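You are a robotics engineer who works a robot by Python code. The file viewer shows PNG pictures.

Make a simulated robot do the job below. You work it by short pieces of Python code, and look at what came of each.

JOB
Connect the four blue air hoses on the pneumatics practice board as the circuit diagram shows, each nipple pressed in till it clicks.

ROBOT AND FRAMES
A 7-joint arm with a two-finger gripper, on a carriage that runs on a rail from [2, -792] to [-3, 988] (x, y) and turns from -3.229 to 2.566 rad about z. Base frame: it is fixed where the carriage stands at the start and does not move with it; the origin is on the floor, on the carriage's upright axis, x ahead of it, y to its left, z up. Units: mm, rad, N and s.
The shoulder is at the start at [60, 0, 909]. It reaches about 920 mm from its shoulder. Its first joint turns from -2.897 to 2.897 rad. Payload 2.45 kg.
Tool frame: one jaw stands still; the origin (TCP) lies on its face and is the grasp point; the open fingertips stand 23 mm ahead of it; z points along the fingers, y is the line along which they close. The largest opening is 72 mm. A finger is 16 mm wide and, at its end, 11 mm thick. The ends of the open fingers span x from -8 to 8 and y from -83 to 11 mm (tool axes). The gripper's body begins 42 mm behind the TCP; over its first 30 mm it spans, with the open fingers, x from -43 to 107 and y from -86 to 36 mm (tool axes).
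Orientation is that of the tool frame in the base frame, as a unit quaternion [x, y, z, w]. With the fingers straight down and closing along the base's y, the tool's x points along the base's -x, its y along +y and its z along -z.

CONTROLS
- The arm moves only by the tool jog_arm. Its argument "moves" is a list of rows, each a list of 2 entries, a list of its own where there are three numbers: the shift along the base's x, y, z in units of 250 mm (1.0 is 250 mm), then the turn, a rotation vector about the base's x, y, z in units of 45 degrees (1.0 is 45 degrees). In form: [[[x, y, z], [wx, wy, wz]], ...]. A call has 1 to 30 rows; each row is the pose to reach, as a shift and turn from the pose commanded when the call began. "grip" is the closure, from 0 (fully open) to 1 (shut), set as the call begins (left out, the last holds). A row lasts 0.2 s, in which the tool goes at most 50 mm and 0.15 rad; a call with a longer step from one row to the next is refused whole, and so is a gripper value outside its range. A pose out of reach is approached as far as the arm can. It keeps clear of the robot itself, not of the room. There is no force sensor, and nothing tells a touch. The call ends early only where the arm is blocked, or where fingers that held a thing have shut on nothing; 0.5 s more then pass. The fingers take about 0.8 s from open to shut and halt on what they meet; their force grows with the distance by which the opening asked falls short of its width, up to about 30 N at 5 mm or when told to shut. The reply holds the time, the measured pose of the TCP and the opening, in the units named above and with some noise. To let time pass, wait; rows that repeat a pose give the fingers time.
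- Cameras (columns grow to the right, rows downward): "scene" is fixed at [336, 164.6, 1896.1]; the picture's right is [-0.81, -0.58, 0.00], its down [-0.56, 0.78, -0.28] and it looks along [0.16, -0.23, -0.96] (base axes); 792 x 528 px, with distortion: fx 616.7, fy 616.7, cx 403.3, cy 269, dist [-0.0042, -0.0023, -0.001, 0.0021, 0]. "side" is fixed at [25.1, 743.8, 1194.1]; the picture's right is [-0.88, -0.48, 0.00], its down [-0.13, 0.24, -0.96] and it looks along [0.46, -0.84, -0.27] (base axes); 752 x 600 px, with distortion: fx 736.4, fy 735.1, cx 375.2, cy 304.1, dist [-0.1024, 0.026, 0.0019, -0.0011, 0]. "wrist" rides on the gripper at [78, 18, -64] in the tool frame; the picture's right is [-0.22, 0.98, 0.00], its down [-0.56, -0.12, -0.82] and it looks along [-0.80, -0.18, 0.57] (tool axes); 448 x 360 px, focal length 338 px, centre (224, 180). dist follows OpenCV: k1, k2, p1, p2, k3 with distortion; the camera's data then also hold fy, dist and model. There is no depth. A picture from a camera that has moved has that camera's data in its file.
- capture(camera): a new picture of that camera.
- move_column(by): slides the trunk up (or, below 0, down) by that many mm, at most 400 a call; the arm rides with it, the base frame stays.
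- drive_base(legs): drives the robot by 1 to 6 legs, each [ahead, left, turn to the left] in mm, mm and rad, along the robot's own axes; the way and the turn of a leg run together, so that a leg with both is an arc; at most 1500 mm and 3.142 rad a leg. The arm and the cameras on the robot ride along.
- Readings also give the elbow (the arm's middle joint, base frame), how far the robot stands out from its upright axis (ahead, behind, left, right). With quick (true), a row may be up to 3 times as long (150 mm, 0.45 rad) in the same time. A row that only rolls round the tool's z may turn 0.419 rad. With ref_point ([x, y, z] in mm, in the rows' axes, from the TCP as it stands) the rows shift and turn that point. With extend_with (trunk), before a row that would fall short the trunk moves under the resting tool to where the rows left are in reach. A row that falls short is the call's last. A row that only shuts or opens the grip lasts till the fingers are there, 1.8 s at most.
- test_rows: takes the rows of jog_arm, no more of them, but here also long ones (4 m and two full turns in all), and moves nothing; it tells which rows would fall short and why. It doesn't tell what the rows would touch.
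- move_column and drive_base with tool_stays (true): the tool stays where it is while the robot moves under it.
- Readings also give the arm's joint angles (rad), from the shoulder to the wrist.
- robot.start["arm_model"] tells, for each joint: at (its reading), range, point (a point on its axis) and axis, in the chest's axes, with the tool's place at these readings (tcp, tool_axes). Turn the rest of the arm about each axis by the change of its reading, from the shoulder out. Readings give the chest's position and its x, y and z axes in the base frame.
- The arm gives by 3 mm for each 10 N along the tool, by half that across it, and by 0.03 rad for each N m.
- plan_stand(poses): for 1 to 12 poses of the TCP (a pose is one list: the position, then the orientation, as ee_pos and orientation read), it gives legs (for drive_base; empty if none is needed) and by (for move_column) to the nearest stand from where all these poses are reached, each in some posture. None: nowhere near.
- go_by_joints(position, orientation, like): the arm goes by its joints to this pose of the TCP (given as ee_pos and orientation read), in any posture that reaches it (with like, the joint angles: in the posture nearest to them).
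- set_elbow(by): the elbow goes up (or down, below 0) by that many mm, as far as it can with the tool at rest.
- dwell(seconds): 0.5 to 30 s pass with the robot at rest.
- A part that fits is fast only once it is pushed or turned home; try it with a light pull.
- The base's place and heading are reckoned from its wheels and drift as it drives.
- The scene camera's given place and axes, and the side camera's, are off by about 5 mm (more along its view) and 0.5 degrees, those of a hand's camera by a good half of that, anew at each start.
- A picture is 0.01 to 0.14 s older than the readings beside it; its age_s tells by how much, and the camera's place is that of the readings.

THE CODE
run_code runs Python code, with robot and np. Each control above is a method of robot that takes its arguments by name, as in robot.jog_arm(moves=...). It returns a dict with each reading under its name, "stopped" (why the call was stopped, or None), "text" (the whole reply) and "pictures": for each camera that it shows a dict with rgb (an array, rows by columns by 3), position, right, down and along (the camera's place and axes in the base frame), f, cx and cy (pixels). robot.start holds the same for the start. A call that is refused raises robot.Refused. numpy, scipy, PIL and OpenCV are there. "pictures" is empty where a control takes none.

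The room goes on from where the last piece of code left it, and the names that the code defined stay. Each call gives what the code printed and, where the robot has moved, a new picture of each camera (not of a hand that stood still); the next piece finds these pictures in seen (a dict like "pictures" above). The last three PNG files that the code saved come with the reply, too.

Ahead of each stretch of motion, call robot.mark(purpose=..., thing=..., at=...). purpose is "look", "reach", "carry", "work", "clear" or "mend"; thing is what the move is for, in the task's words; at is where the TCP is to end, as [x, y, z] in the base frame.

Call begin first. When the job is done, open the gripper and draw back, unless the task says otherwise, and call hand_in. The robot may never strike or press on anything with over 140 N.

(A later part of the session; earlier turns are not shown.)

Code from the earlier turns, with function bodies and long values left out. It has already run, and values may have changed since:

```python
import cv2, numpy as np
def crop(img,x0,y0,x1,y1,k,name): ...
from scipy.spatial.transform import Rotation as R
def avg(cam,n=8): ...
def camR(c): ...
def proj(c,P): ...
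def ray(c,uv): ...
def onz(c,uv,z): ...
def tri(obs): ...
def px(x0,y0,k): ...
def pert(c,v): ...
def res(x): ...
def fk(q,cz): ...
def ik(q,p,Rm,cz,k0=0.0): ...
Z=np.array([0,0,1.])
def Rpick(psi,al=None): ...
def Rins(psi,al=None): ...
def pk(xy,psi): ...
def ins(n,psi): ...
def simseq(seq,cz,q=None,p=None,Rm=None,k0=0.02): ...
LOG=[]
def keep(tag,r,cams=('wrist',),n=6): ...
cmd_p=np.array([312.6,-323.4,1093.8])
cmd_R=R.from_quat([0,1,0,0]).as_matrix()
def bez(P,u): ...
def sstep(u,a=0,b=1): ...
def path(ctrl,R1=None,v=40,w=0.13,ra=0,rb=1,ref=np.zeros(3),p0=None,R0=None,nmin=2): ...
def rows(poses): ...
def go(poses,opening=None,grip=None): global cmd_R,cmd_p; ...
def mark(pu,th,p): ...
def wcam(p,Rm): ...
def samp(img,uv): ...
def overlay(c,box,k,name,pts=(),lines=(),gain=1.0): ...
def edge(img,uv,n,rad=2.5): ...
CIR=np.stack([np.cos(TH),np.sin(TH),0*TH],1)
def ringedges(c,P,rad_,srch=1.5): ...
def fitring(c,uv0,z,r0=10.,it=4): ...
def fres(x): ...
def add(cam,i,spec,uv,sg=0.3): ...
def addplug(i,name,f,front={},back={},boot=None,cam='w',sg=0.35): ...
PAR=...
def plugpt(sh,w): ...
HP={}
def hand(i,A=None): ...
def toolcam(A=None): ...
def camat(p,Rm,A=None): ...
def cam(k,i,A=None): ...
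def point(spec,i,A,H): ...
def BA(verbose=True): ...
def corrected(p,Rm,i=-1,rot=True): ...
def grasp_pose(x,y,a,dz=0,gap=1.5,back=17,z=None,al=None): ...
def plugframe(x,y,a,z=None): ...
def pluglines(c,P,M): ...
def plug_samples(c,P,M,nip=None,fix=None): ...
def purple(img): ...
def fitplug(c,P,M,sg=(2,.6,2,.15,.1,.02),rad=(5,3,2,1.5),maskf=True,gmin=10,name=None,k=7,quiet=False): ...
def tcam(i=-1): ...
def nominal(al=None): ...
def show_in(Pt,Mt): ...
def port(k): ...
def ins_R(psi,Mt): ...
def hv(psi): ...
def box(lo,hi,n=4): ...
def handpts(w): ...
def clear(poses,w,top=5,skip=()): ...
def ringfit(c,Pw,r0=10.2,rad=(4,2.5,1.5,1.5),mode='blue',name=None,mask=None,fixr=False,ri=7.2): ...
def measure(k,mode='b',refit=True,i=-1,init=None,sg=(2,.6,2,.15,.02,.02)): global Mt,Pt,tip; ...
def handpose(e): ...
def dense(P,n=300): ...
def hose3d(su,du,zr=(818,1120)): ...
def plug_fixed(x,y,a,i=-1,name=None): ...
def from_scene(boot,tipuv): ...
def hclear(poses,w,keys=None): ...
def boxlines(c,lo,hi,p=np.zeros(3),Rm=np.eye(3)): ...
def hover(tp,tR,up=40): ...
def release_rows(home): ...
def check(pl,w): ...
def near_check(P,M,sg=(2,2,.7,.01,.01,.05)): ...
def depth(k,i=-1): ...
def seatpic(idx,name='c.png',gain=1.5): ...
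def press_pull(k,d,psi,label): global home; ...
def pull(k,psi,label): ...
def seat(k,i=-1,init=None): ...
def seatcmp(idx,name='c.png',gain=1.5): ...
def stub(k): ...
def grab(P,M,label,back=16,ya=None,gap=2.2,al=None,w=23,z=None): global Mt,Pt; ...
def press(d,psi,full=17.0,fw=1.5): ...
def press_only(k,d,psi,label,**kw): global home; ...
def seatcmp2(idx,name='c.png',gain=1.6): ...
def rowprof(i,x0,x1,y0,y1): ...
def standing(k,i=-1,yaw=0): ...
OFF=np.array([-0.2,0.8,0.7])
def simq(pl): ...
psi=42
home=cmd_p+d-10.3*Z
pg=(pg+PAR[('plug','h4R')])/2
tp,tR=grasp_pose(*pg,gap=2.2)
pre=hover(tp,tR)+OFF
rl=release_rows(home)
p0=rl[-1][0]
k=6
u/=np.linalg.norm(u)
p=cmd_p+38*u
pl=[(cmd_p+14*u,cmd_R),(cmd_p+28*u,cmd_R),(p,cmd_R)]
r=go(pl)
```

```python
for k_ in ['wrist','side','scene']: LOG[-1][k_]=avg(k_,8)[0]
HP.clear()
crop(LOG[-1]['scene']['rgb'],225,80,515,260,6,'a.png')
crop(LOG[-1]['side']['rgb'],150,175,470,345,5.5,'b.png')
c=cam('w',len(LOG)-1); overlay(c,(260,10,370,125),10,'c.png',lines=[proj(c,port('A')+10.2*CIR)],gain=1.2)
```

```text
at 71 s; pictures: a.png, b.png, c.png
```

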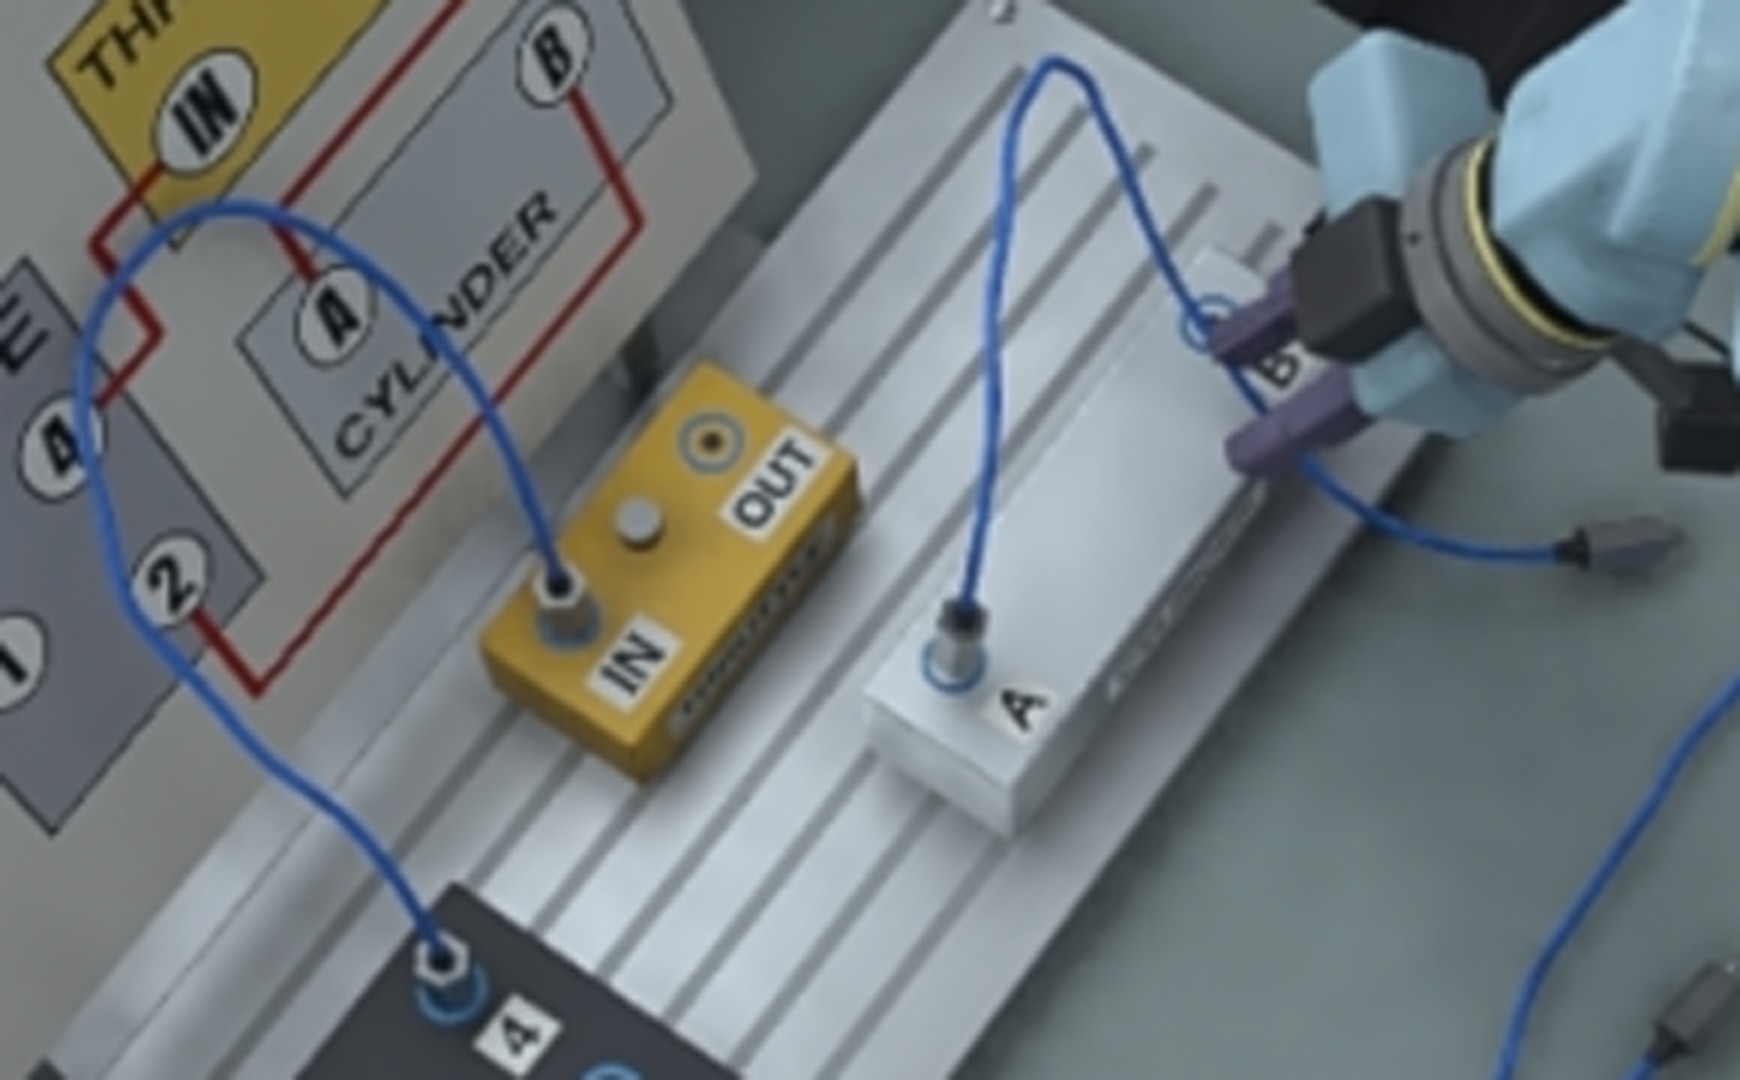

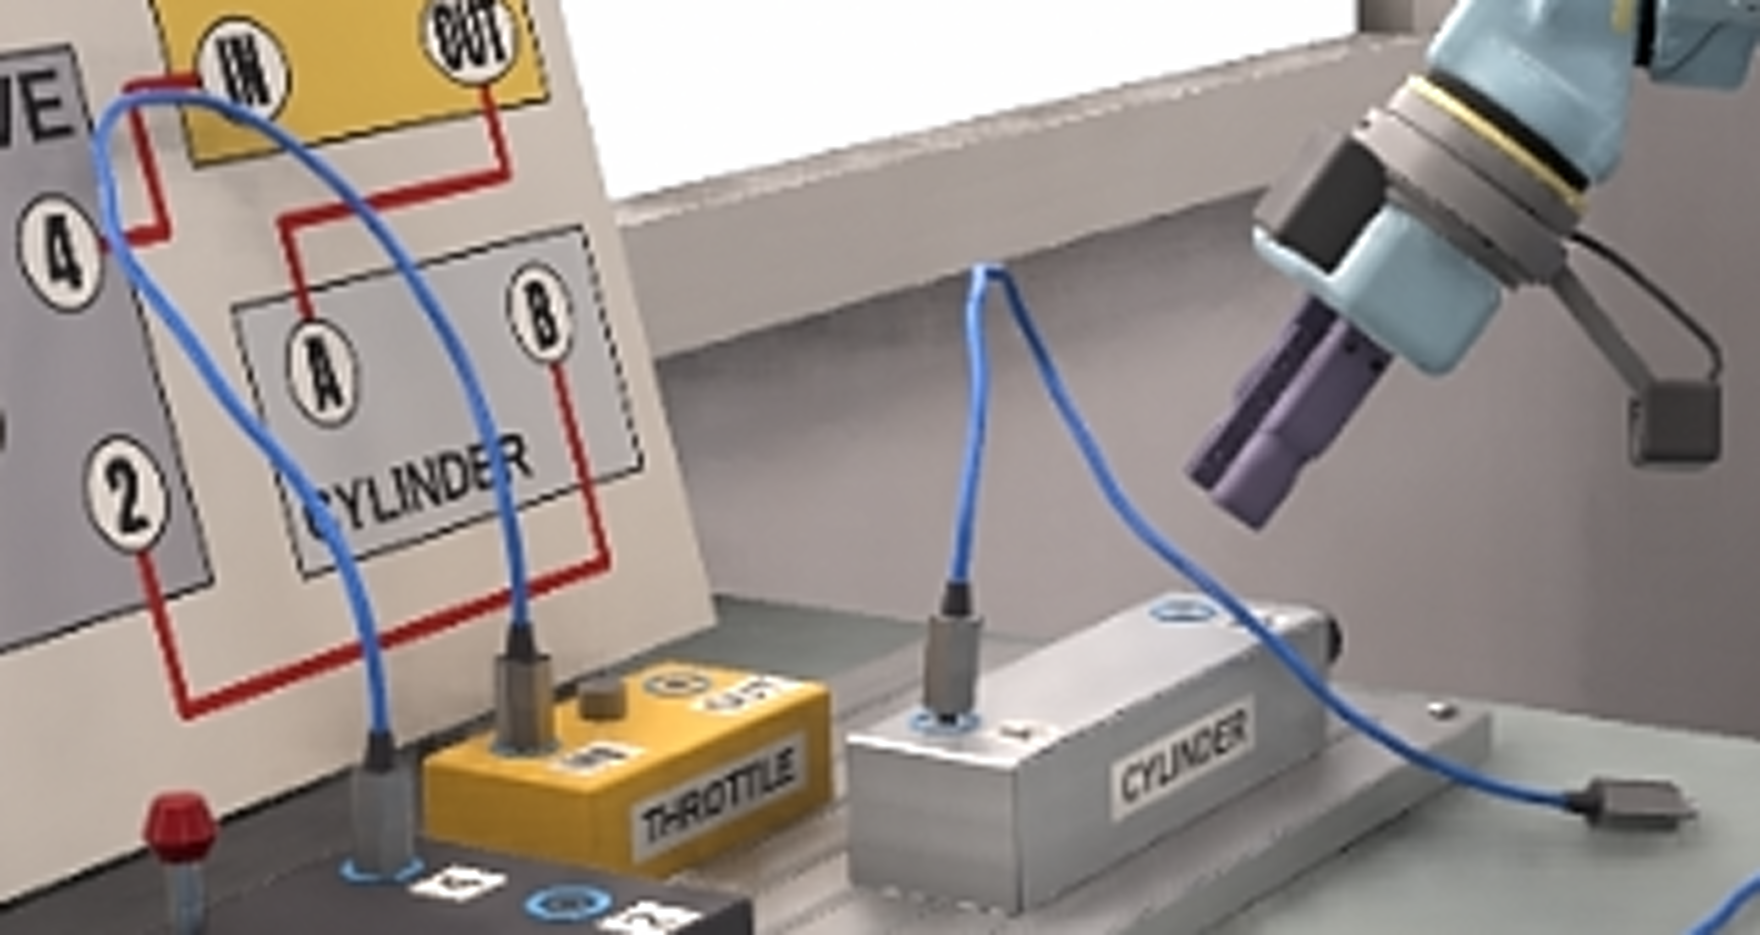

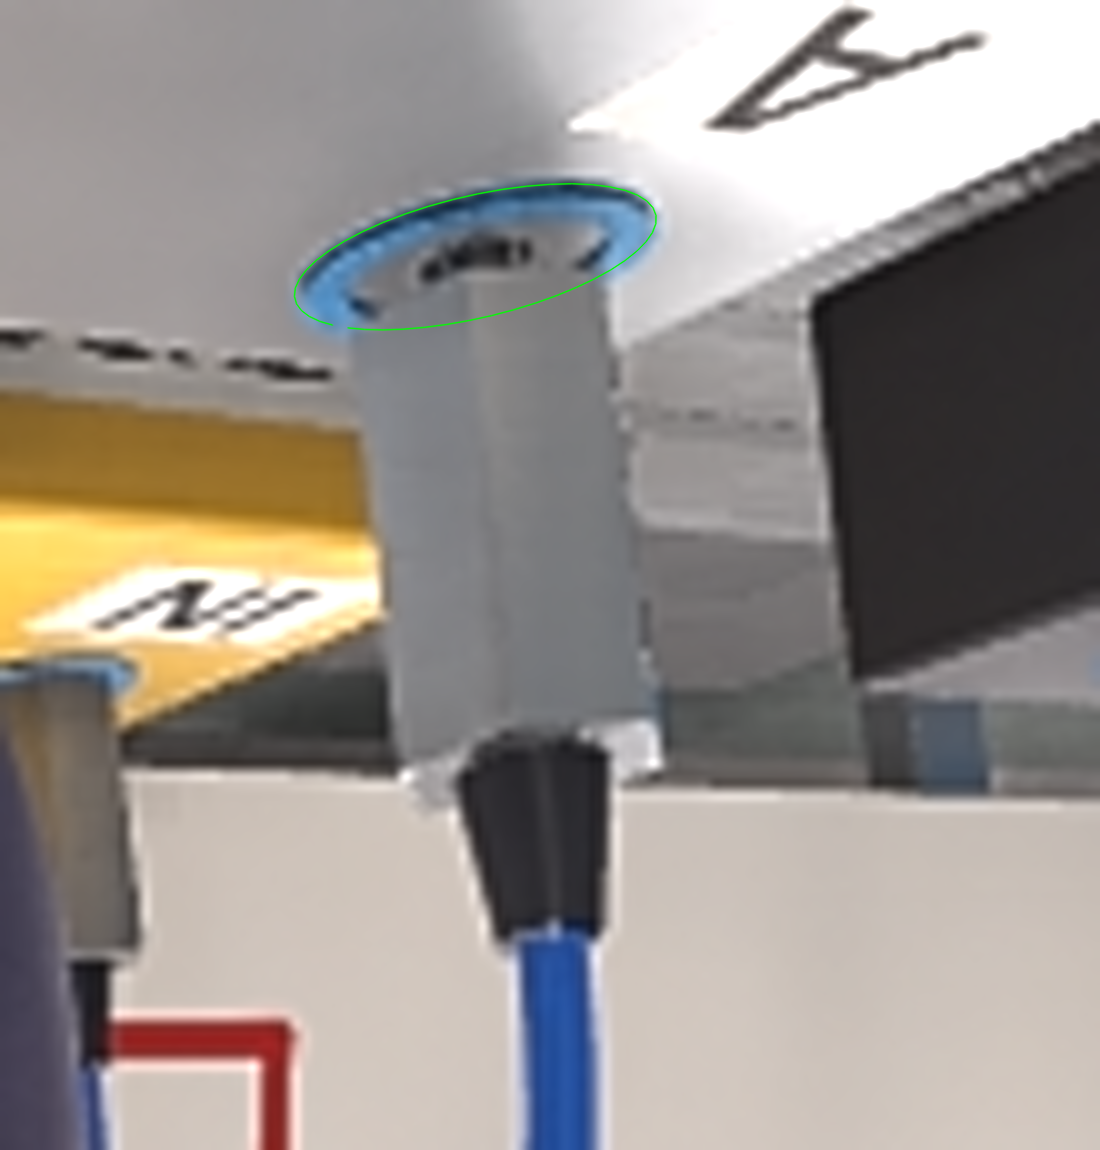

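```python
def rays(c,U): return np.array([ray(c,u) for u in U])
def hose_dtw(su,du,n=160):
    cs,cd=cam('s',0),cam('d',0); A=rays(cs,dense(su,n)); B=rays(cd,dense(du,n)); b=cd['position']-cs['position']
    N=np.cross(A[:,None],B[None]); C=abs(N@b)/np.linalg.norm(N,axis=2)+.3
    D=np.full((n+1,n+1),1e9); D[0,0]=0
    for i in range(n):
        for j in range(n): D[i+1,j+1]=C[i,j]+min(D[i,j],D[i,j+1],D[i+1,j])
    i=j=n; P=[]
    while i>0 and j>0:
        t=np.linalg.lstsq(np.c_[A[i-1],-B[j-1]],b,rcond=None)[0]; P.append(cs['position']+t[0]*A[i-1])
        k=np.argmin([D[i-1,j-1],D[i-1,j],D[i,j-1]]); i-=k!=2; j-=k!=1
    P=np.array(P[::-1]); from scipy.ndimage import gaussian_filter1d
    P=gaussian_filter1d(P,3,axis=0,mode='nearest'); sl=np.r_[0,np.cumsum(np.linalg.norm(np.diff(P,axis=0),axis=1))]
    P=np.array([np.interp(np.linspace(0,sl[-1],121),sl,P[:,k]) for k in range(3)]).T; print('len',sl[-1].round(),P[::10].round().astype(int).tolist()); return P
f=px(225,80,6); g=px(150,175,5.5)
L1=hose_dtw([f(*a) for a in [(440,950),(395,880),(340,818),(260,752),(180,667),(125,580),(90,470),(85,350),(130,262),(230,208),(330,243),(420,325),(490,420),(535,510),(557,572)]],[g(*a) for a in [(380,732),(370,640),(340,550),(280,460),(190,350),(118,240),(100,150),(130,103),(190,100),(280,148),(370,222),(450,350),(495,470),(513,560),(520,624)]])
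L2=hose_dtw([f(*a) for a in [(967,608),(985,520),(993,400),(997,260),(1015,130),(1055,62),(1100,110),(1150,225),(1200,320),(1255,402),(1310,470),(1390,525),(1470,552),(1557,552)]],[g(*a) for a in [(958,582),(970,480),(978,370),(976,300),(988,270),(1010,295),(1050,380),(1110,495),(1190,570),(1270,640),(1350,715),(1450,772),(1567,803)]])
print('gap to card',((762+(L1[:,2]-864)*.266-L1[:,0])*.966).min())
c=cam('w',len(LOG)-1); fz=px(260,10,10)
top=tri([(c,fz(552,937)),(cam('d',0),g(958,582)),(cam('s',0),f(967,608))]); print('top',top-port('A'))
a=port('A')-2*Z-top; a/=np.linalg.norm(a); v=c['position']-top; v-=a*(v@a); v/=np.linalg.norm(v)
MA=np.array([a,v,np.cross(a,v)]).T
PA,MA=fitplug(c,top+36*a,MA,sg=(1,.7,.7,.2,.03,.03),maskf=False,gmin=6,name='a.png'); print(PA-port('A'),MA[:,0],np.degrees(np.arctan2(MA[1,1],MA[0,1])))
pg=from_scene(f(1557,552),f(1682,540)); pg=plug_fixed(*pg,name='b.png'); print(pg,np.degrees(pg[2]))
```

```text
len 429.0 [[671, -3, 914], [679, -4, 948], [702, -6, 976], [728, -6, 1000], [755, -13, 1022], [780, -32, 1039], [799, -59, 1050], [801, -94, 1048], [788, -119, 1029], [763, -126, 1004], [742, -125, 976], [726, -121, 944], [717, -116, 910]]
len 448.0 [[607, -170, 922], [603, -172, 957], [620, -202, 964], [640, -232, 973], [658, -263, 979], [669, -296, 976], [664, -314, 945], [643, -308, 916], [612, -294, 901], [579, -285, 886], [550, -286, 863], [520, -298, 844], [493, -321, 832]]
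gap to card 9.740508132292879
top [-3.76307893 -3.16516743 39.55411092]
fit [-0.578  0.46  -0.136 -0.12  -0.028  0.023] sd [0.337 0.786 0.083 0.026 0.006 0.015] n 64 med 0.33 {'B180': 0.02, 'F0': -0.14, 'N': 0.05, 'B120': -0.27, 'L0': -0.11, 'B60': -0.1, 'B0': 0.06, 'L300': 0.18, 'B300': 0.06, 'T': 0.32, 'B240': 0.52, 'F300': 0.04}
[-1.39095757 -0.93824301  4.28050816] [ 0.05368004  0.07458696 -0.99576867] -124.02249373470691
len 39.8 yaw -139.0
fit [-1.245  0.355 -0.    -0.     0.     0.056] sd [0.215 0.212 0.01  0.001 0.001 0.017] n 58 med 0.15 {'B180': -0.15, 'N': 0.32, 'L180': 0.1, 'F60': 0.63, 'B120': -0.0, 'F120': 0.44, 'L120': 0.15, 'B60': -0.09, 'B0': 0.05, 'T': -0.35}
[ 466.55631342 -348.64412102   -2.37034625] -135.81083614497527
at 71 s; pictures: a.png, b.png
```

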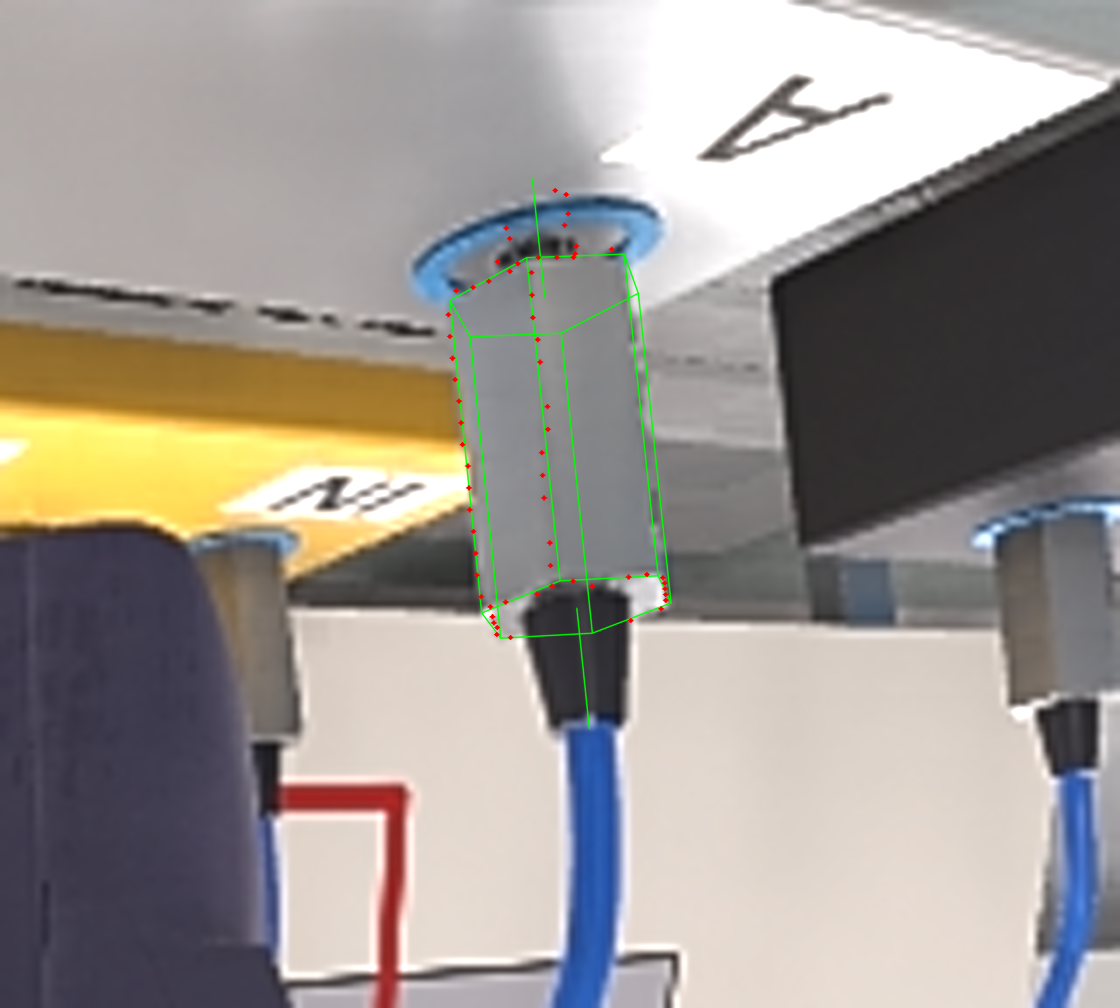

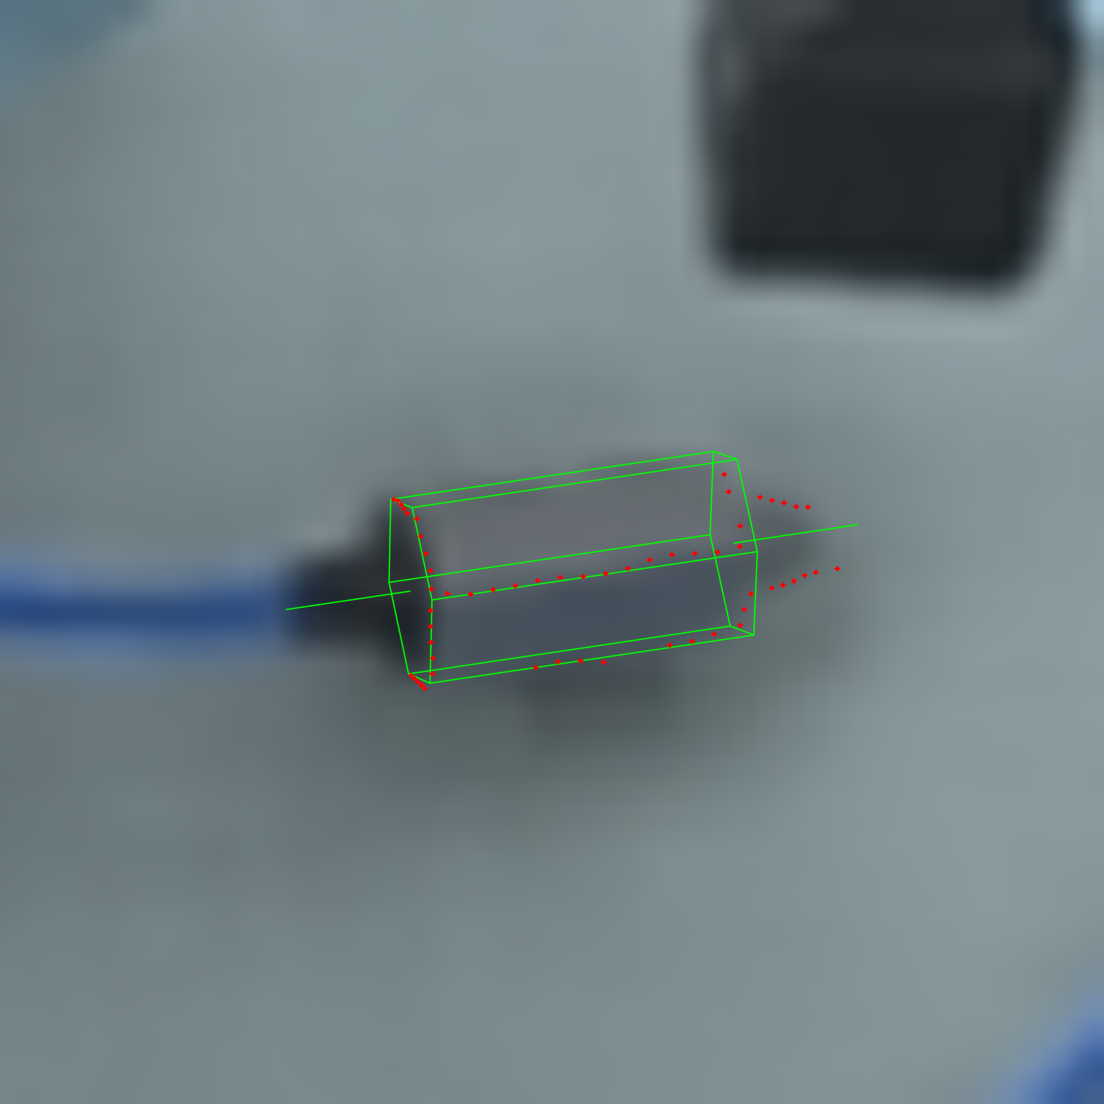

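```python
HOSE={'1':np.r_[L1,stub('4')[:10],stub('IN')[:10]],'2':L2}
psi=-4; tR=Rins(psi); cenA=PA-17*MA[:,0]; y=tR[:,1]; cenA=cenA+y*((port('A')-cenA)@y)
tp=cenA-tR@np.array([-4,-7.6,18.25]); pre=tp-30*hv(psi)+8*Z+3*y+OFF
pl=path([(cmd_p+pre)/2+[-15,10,5],pre],tR,v=30)
assert check(pl,23)>8; clear([(tp,tR)],23); hclear([(tp,tR)],23)
mark('mend','loose nipple standing in cylinder port A',pre)
r=go(pl); e=keep('preA',r,('wrist','side','scene'))
c=cam('w',len(LOG)-1)
PA,MA=fitplug(c,PA,MA,sg=(1,1,1,.3,.03,.03),gmin=6,name='a.png',rad=(6,3,2,1.5)); print(PA-port('A'),MA[:,0],np.degrees(np.arctan2(MA[1,1],MA[0,1])))
```

```text
8 every row is in reach
clearance [(('fix', 'cyl'), (19.2, 7)), (('mov', 'cyl'), (19.2, 7)), (('fix', 'board'), (63.0, 7)), (('mov', 'board'), (63.0, 7)), (('mov', 'rod'), (75.8, 0))]
hose 1 [(187, 'fix'), (177, 'fix'), (168, 'fix'), (160, 'fix'), (152, 'fix'), (144, 'fix'), (136, 'fix'), (130, 'fix')]
hose 2 [(31, 'mov'), (39, 'mov'), (45, 'fix'), (36, 'fix'), (30, 'fix'), (26, 'fix'), (24, 'fix'), (24, 'mov')]
clearance [(('fix', 'cyl'), (10.5, 0)), (('mov', 'cyl'), (10.5, 0)), (('fix', 'board'), (54.3, 0)), (('mov', 'board'), (54.3, 0)), (('body', 'cyl'), (55.6, 0))]
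hose 1 [(103, 'fix')]
hose 2 [(9, 'fix')]
preA 36 stop None t 72.6 p [ 566.4 -154.3  919.9] p-cmd [ 0.75 -1.37 -1.35] rot [ 0.0011 -0.0024  0.0022] w 22.9 q [ 0.433  0.155  0.082  1.796  0.18   0.623 -0.681] chest [ -0.1  -0.8 749. ]
   cam in tool [ 79.    17.7  -65.52] [-0.7995 -0.1788  0.5734]
fit [-0.595 -0.178  0.322  0.036 -0.002 -0.023] sd [0.201 0.215 0.683 0.015 0.015 0.007] n 56 med 0.23 {'F0': -0.09, 'N': 0.05, 'F60': -0.04, 'L0': 0.11, 'L60': -0.18, 'B60': 0.44, 'B0': -0.16, 'T': 0.24}
[-1.3962867  -0.3154303   4.92940244] [ 0.06510934  0.09457415 -0.99338638] -126.10217762307497
at 73 s; pictures: scene, wrist, side, a.png
```

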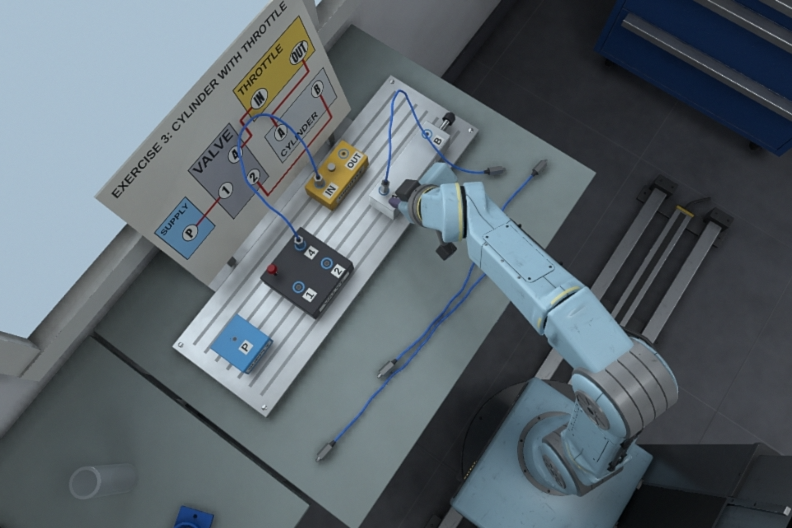

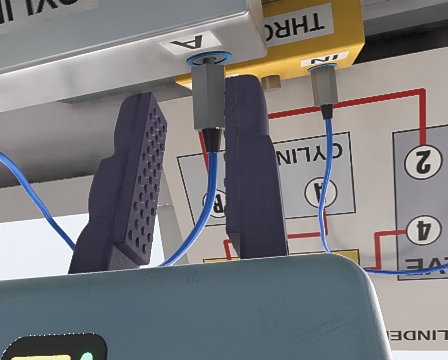

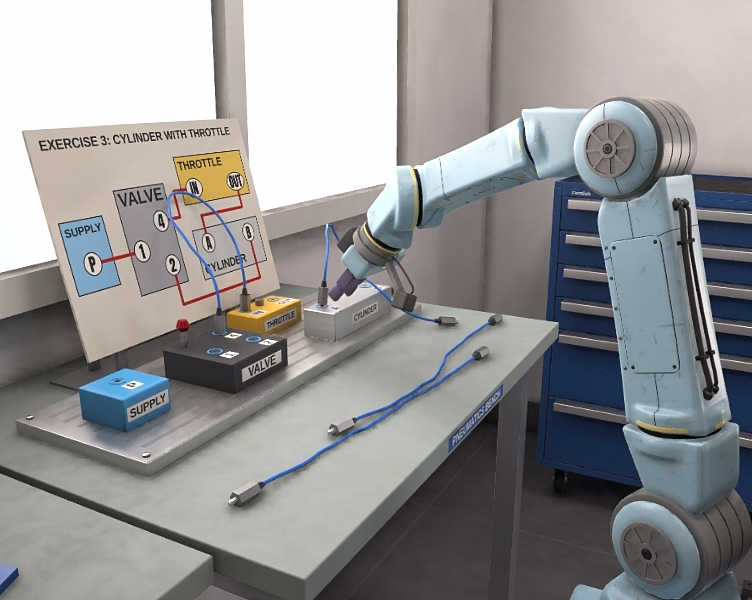

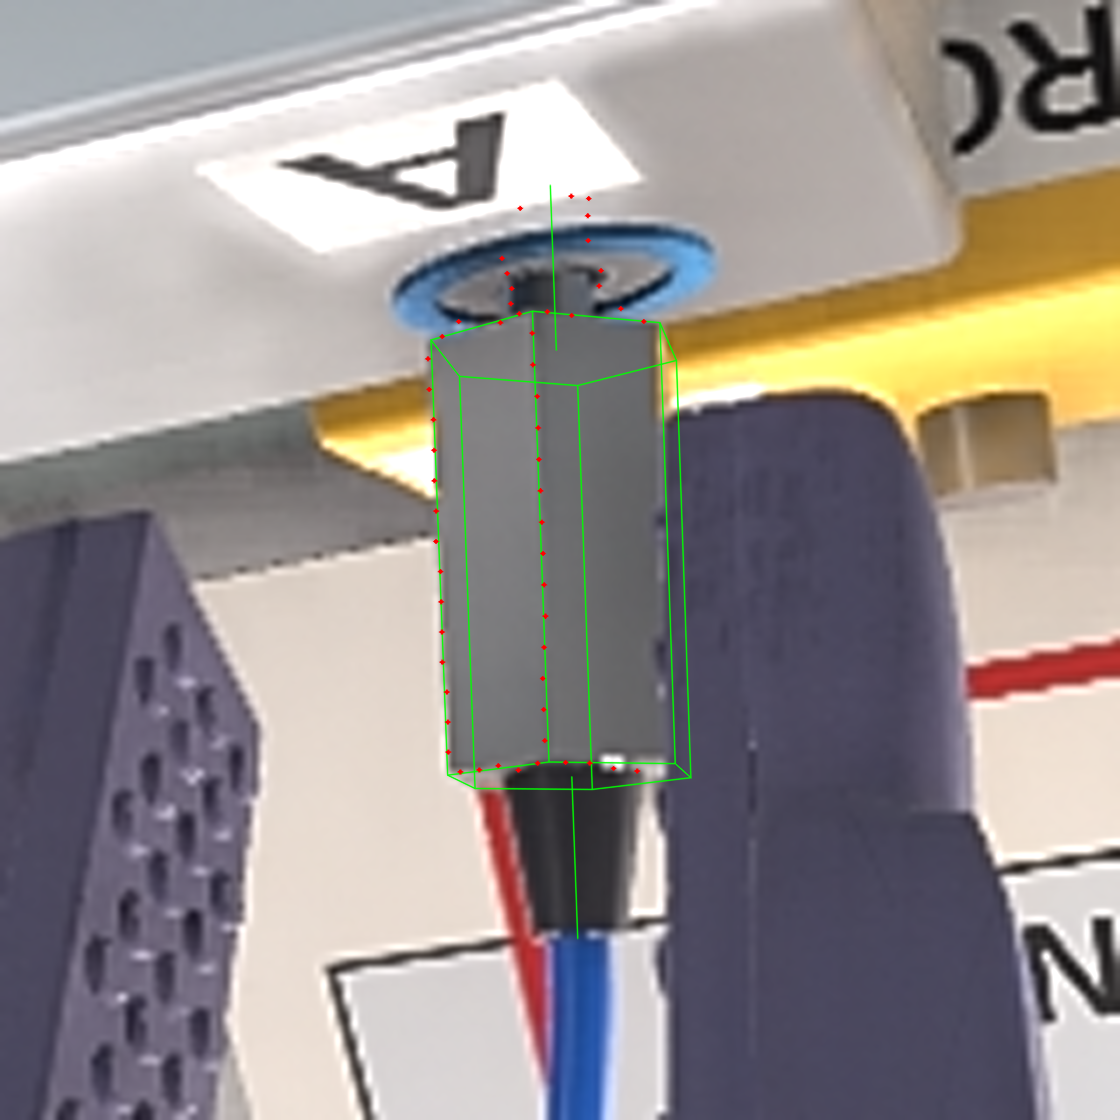

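```python
cenA=PA-16.5*MA[:,0]-0.2*Z; cenA=cenA+y*((port('A')-cenA)@y)
tp=cenA-tR@np.array([-4,-6.8,18.25])+1.5*hv(psi); p1,_=corrected(tp,tR,rot=False)
mark('mend','grip the loose nipple in cylinder port A',p1)
r=go(path([p1-14*hv(psi)+2*y,p1+0.8*y],v=16))
r=go([(p1+.3*y,cmd_R),(p1,cmd_R)],grip=1.0); e=keep('cA',r,('wrist','side'))
hp,hR=hand(-1); Pn,Mn=nominal(np.radians(53.5)); Mn=Mn@R.from_rotvec([np.radians(30),0,0]).as_matrix()
Pt,Mt=fitplug(tcam(),Pn+np.array([1.15,0.7,-0.96]),Mn,sg=(2,.6,1,.05,.04,.03),gmin=6,rad=(6,3,2,1.5),name='a.png'); show_in(Pt,Mt); print(hp+hR@Pt-port('A'),hR@Mt[:,0])
```

```text
cA 37 stop None t 74.8 p [ 597.2 -159.7  911.5] p-cmd [ 0.36 -1.52 -1.75] rot [-0.0006  0.0015  0.0014] w 12.8 q [ 0.405  0.234  0.073  1.716  0.147  0.621 -0.641] chest [  0.  -1. 749.]
   cam in tool [ 79.93  17.32 -64.55] [-0.7991 -0.1771  0.5745]
fit [ 1.192 -0.073 -0.044  0.035 -0.036  0.036] sd [0.335 0.332 0.877 0.025 0.043 0.015] n 30 med 0.22 {'F0': 0.03, 'N': 0.19, 'F60': -0.04, 'L0': -0.58, 'L60': -0.02, 'T': 0.91}
centre [-2.2  -6.56 18.29] tip [14.75 -6.87 38.98] alpha 50.67 side -0.67
[-2.48263735  0.24184101  1.71136199] [ 0.00812264 -0.0137259  -0.9998728 ]
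at 75 s; pictures: scene, wrist, side, a.png
```

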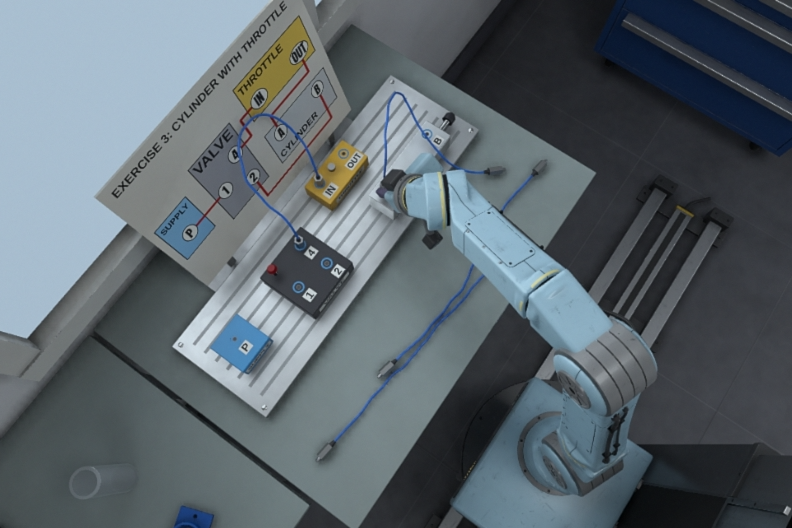

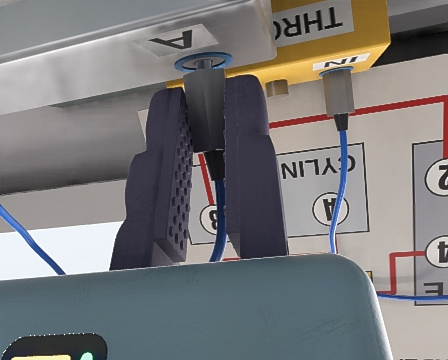

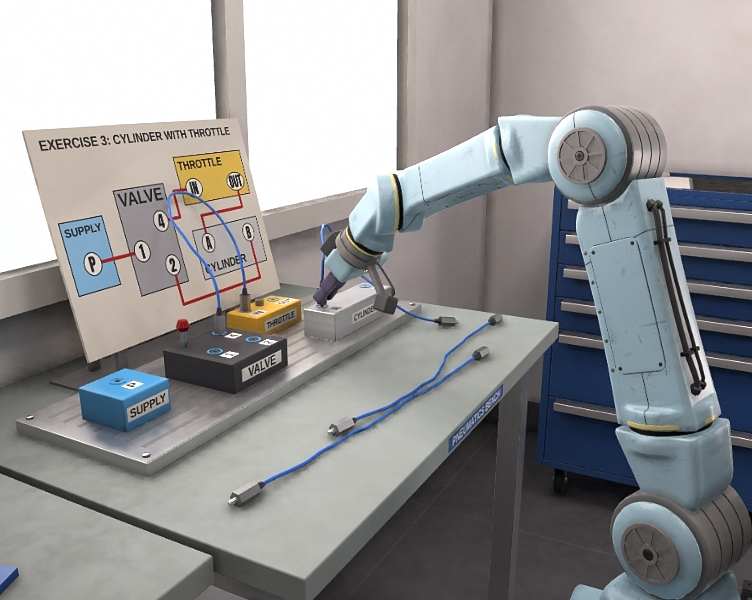

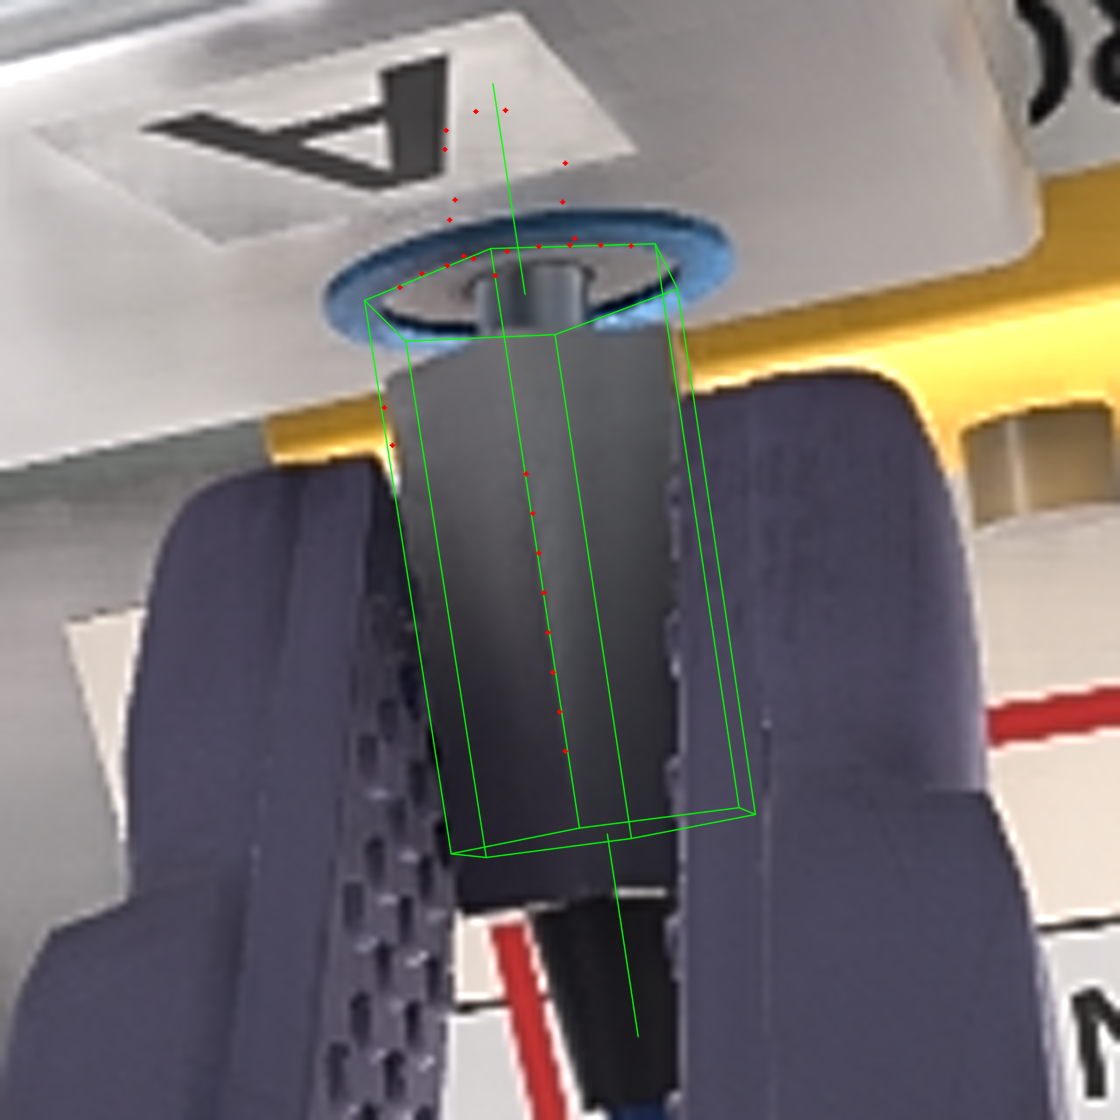

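```python
Pt,Mt=fitplug(tcam(),Pt-3.7*Mt[:,0],Mt,sg=(1,.6,1,.05,.04,.03),gmin=6,rad=(3,2,1.5)); show_in(Pt,Mt); print(hp+hR@Pt-port('A'),hR@Mt[:,0])
tip=Pt+9.5*Mt[:,0]; psi=-32; R1=ins_R(psi,Mt); ax=cmd_R@Mt[:,0]
up=[(cmd_p-3*ax,cmd_R),(cmd_p-10*ax,cmd_R)]; t0=up[-1][0]+cmd_R@tip; goal=port('OUT')+4.5*Z+OFF
pl=up+path([t0+[3,0,35],goal+[-10,0,55],goal],R1,ref=tip,p0=up[-1][0],ra=0.1,rb=0.75,v=24,w=0.11)
assert check(pl,13)>8; clear([(port('OUT')-0.5*Z-R1@Pt,R1)],22); hclear([(port('OUT')-0.5*Z-R1@Pt,R1)],22,['1'])
mark('mend','second blue air hose, nipple to throttle OUT',pl[-1][0])
r=go(pl); e=keep('b5',r,('wrist','side','scene'))
uv,d1,d2_=measure('OUT',mode='blue',init=(Pt,Mt),sg=(2,.6,1,.05,.03,.03))
```

```text
fit [ 0.179  0.009 -0.692  0.013  0.034 -0.042] sd [0.161 0.274 0.592 0.017 0.015 0.009] n 42 med 0.24 {'F0': 0.07, 'N': -0.22, 'F60': -0.44, 'L0': 0.36, 'L60': -0.01, 'B60': 0.53, 'B0': -0.22, 'T': 0.11}
centre [-4.88 -6.89 15.93] tip [10.98 -6.75 37.47] alpha 53.63 side 0.31
[-1.06071283  0.10877996  5.27132902] [ 0.06083272 -0.00008005 -0.99814797]
11 every row is in reach
clearance [(('fix', 'knob'), (13.2, 10)), (('fix', 'cyl'), (14.2, 0)), (('mov', 'cyl'), (14.2, 0)), (('fix', 'throttle'), (19.0, 10)), (('mov', 'throttle'), (19.1, 10))]
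hose 1 [(102, 'fix'), (102, 'fix'), (100, 'fix'), (91, 'fix'), (79, 'fix'), (68, 'fix'), (58, 'fix'), (50, 'fix'), (41, 'body'), (30, 'body'), (27, 'body')]
hose 2 [(2, 'mov'), (1, 'mov'), (2, 'mov'), (-1, 'mov'), (0, 'mov'), (2, 'mov'), (5, 'body'), (2, 'body'), (0, 'body'), (0, 'body'), (0, 'body')]
clearance [(('fix', 'throttle'), (3.8, 0)), (('mov', 'throttle'), (4.0, 0)), (('fix', 'knob'), (7.3, 0)), (('cam', 'cyl'), (31.8, 0)), (('fix', 'card'), (34.6, 0))]
hose 1 [(26, 'body')]
b5 38 stop None t 77.4 p [ 708.5 -175.9  909.9] p-cmd [-0.15 -3.13 -3.73] rot [-0.0014 -0.0034 -0.0021] w 12.8 q [ 0.066  0.555 -0.248  1.201 -0.333  0.922  0.12 ] chest [ -0.1  -0.8 749. ]
   cam in tool [ 77.29  18.08 -64.3 ] [-0.8007 -0.1775  0.5721]
fit [-0.053 -0.015  0.645 -0.025 -0.019  0.012] sd [0.167 0.236 0.594 0.011 0.012 0.006] n 46 med 0.13 {'F0': 0.3, 'N': -0.03, 'F60': -0.12, 'L0': -0.01, 'L60': 0.0, 'B60': 0.08, 'B0': -0.8, 'T': 0.07}
centre [-4.49 -6.53 15.57] tip [11.85 -6.39 36.75] alpha 52.36 side 0.31
tip [ 715.88 -187.74  874.41] axis [-0.015  0.01  -1.   ] port-tip by pose [ 0.63  1.18 -2.37]
ring [ 0.07  0.53 -0.18 -0.57] dist 123.2 n 75 rms 0.31 uv [205.43  40.42]
port-tip by ring [ 0.7   1.22 -1.82]
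ring [ 0.08  0.52 -0.   -0.57] dist 123.2 n 74 rms 0.3 uv [205.46  40.4 ]
port-tip by ray [ 0.83  1.11 -1.89]
at 77 s; pictures: scene, wrist, side, a.png, b.png
```

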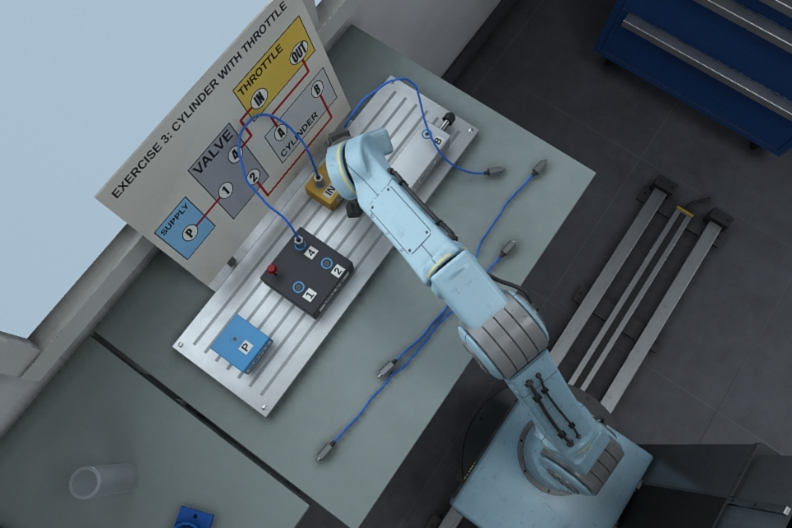

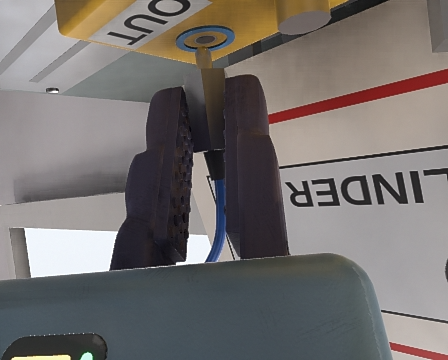

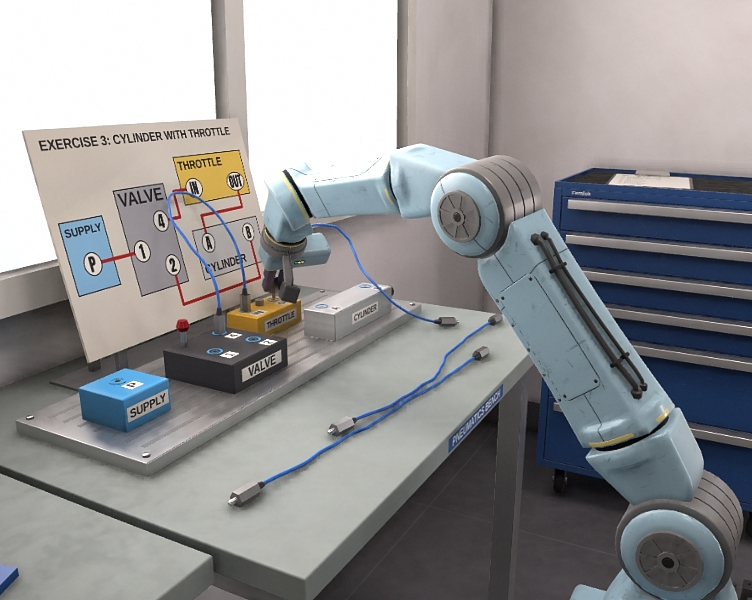

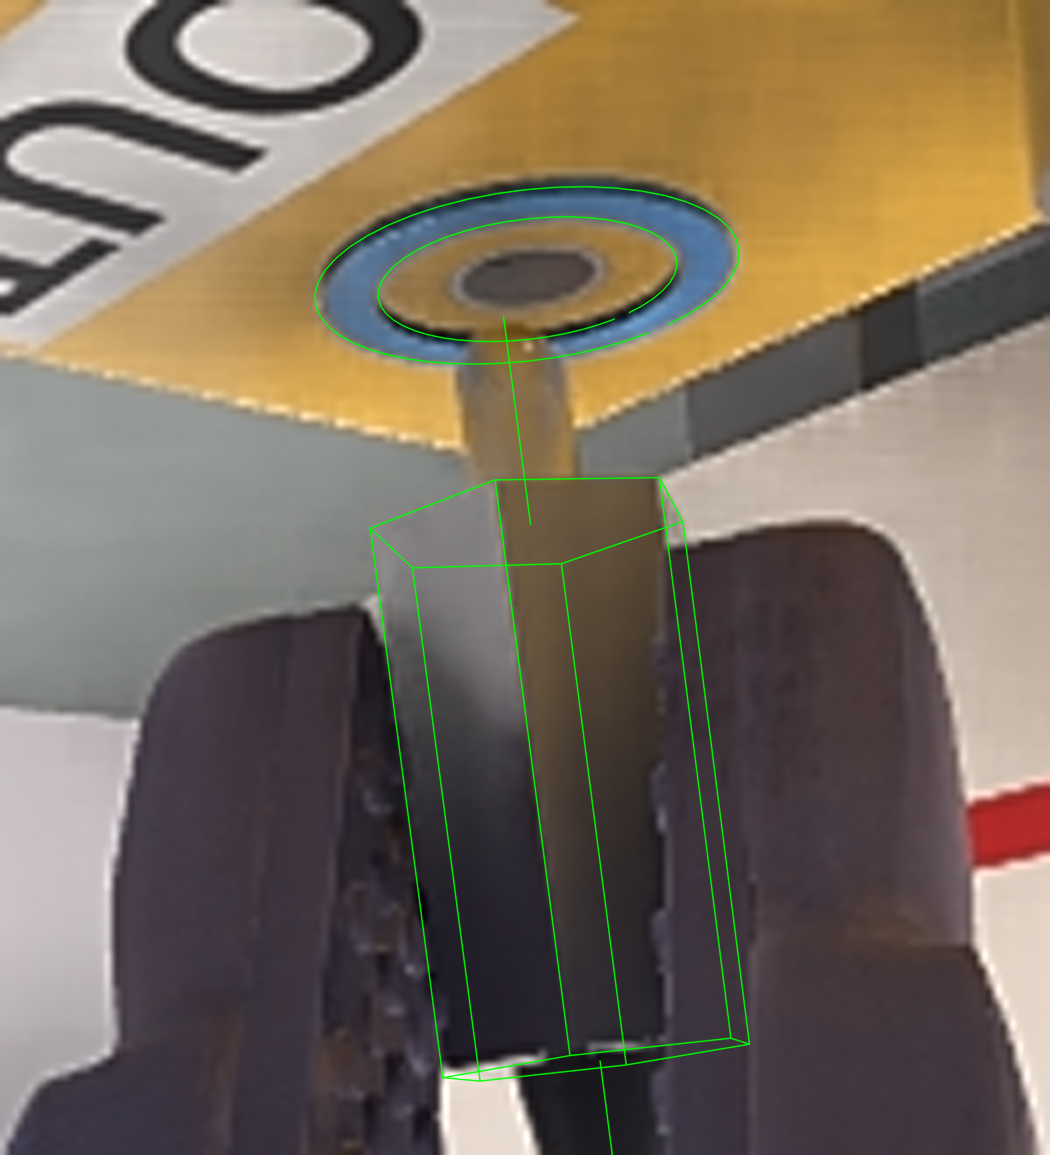

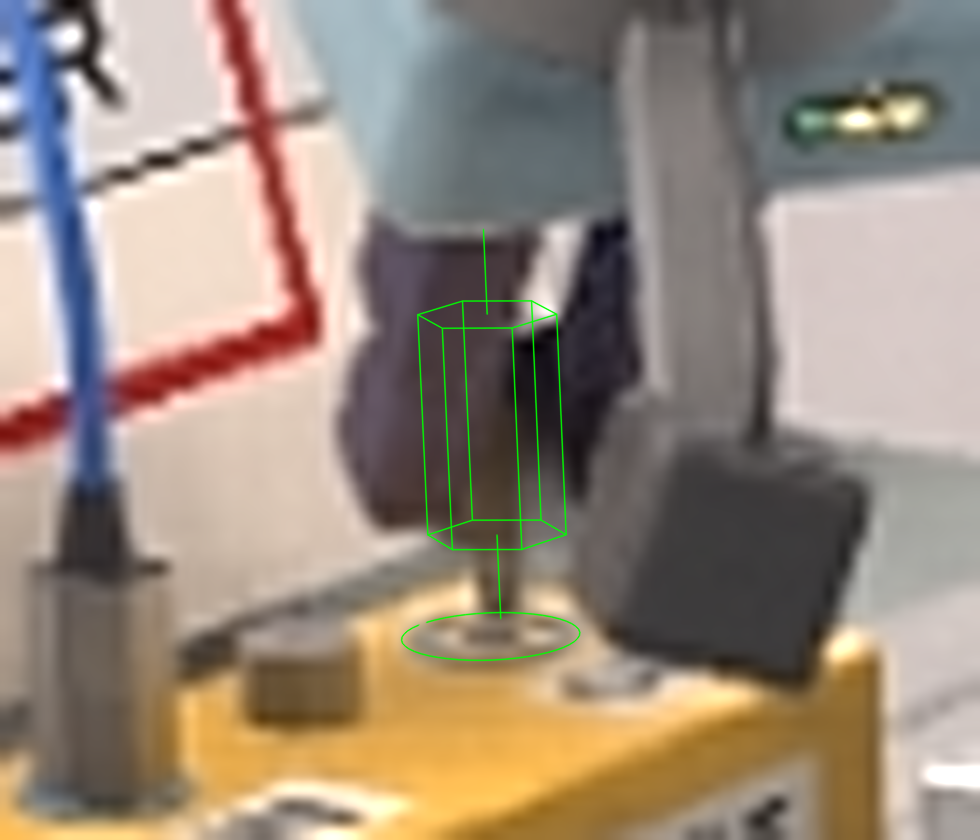

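```python
add('w',38,('pt','OUT'),uv,.25)
d=(d1+d2_)/2-0.2*hv(psi)
pl=press(d,psi,full=17.5,fw=1.1); home=cmd_p+d-10.3*Z
mark('mend','press the nipple into throttle OUT',pl[-1][0])
r=go(pl); keep('press',r,('wrist',)); dd=depth('OUT'); print('port-tip',dd.round(2))
def seatcmp2(idx,name='c.png',gain=1.6):
    A=np.hstack([LOG[i]['wrist']['rgb'][50:95,166:242] for i in idx]); B=np.hstack([LOG[i]['wrist']['rgb'][130:190,166:242] for i in idx])
    crop(255*(np.vstack([A,B])/255*gain*.7)**.7,0,0,76*len(idx),105,7,name)
if dd[2]>8.8: pull('OUT',psi,'throttle OUT'); seatcmp2([33,-2,-1])
else: seatcmp2([33,-1])
```

```text
press 39 stop None t 78.9 p [ 708.7 -172.2  898.9] p-cmd [-1.48 -0.11  4.62] rot [-0.0066 -0.0104  0.0011] w 12.8 q [ 0.056  0.559 -0.253  1.236 -0.33   0.873  0.148] chest [ -0.6  -0.7 749.1]
   cam in tool [ 77.34  15.9  -63.82] [-0.7987 -0.1799  0.5742]
port-tip [ 0.32 -1.01  9.31]
pull 40 stop None t 79.9 p [ 709.2 -172.4  899.2] p-cmd [ 0.63 -1.32 -4.98] rot [-0.0005  0.0088 -0.0075] w 12.8 q [ 0.058  0.564 -0.251  1.216 -0.335  0.909  0.136] chest [  0.1  -1.1 748.7]
   cam in tool [ 77.46  15.72 -63.42] [-0.8007 -0.1761  0.5725]
port-tip [ 0.52 -1.39  8.73]
at 80 s; pictures: scene, wrist, side, c.png
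```

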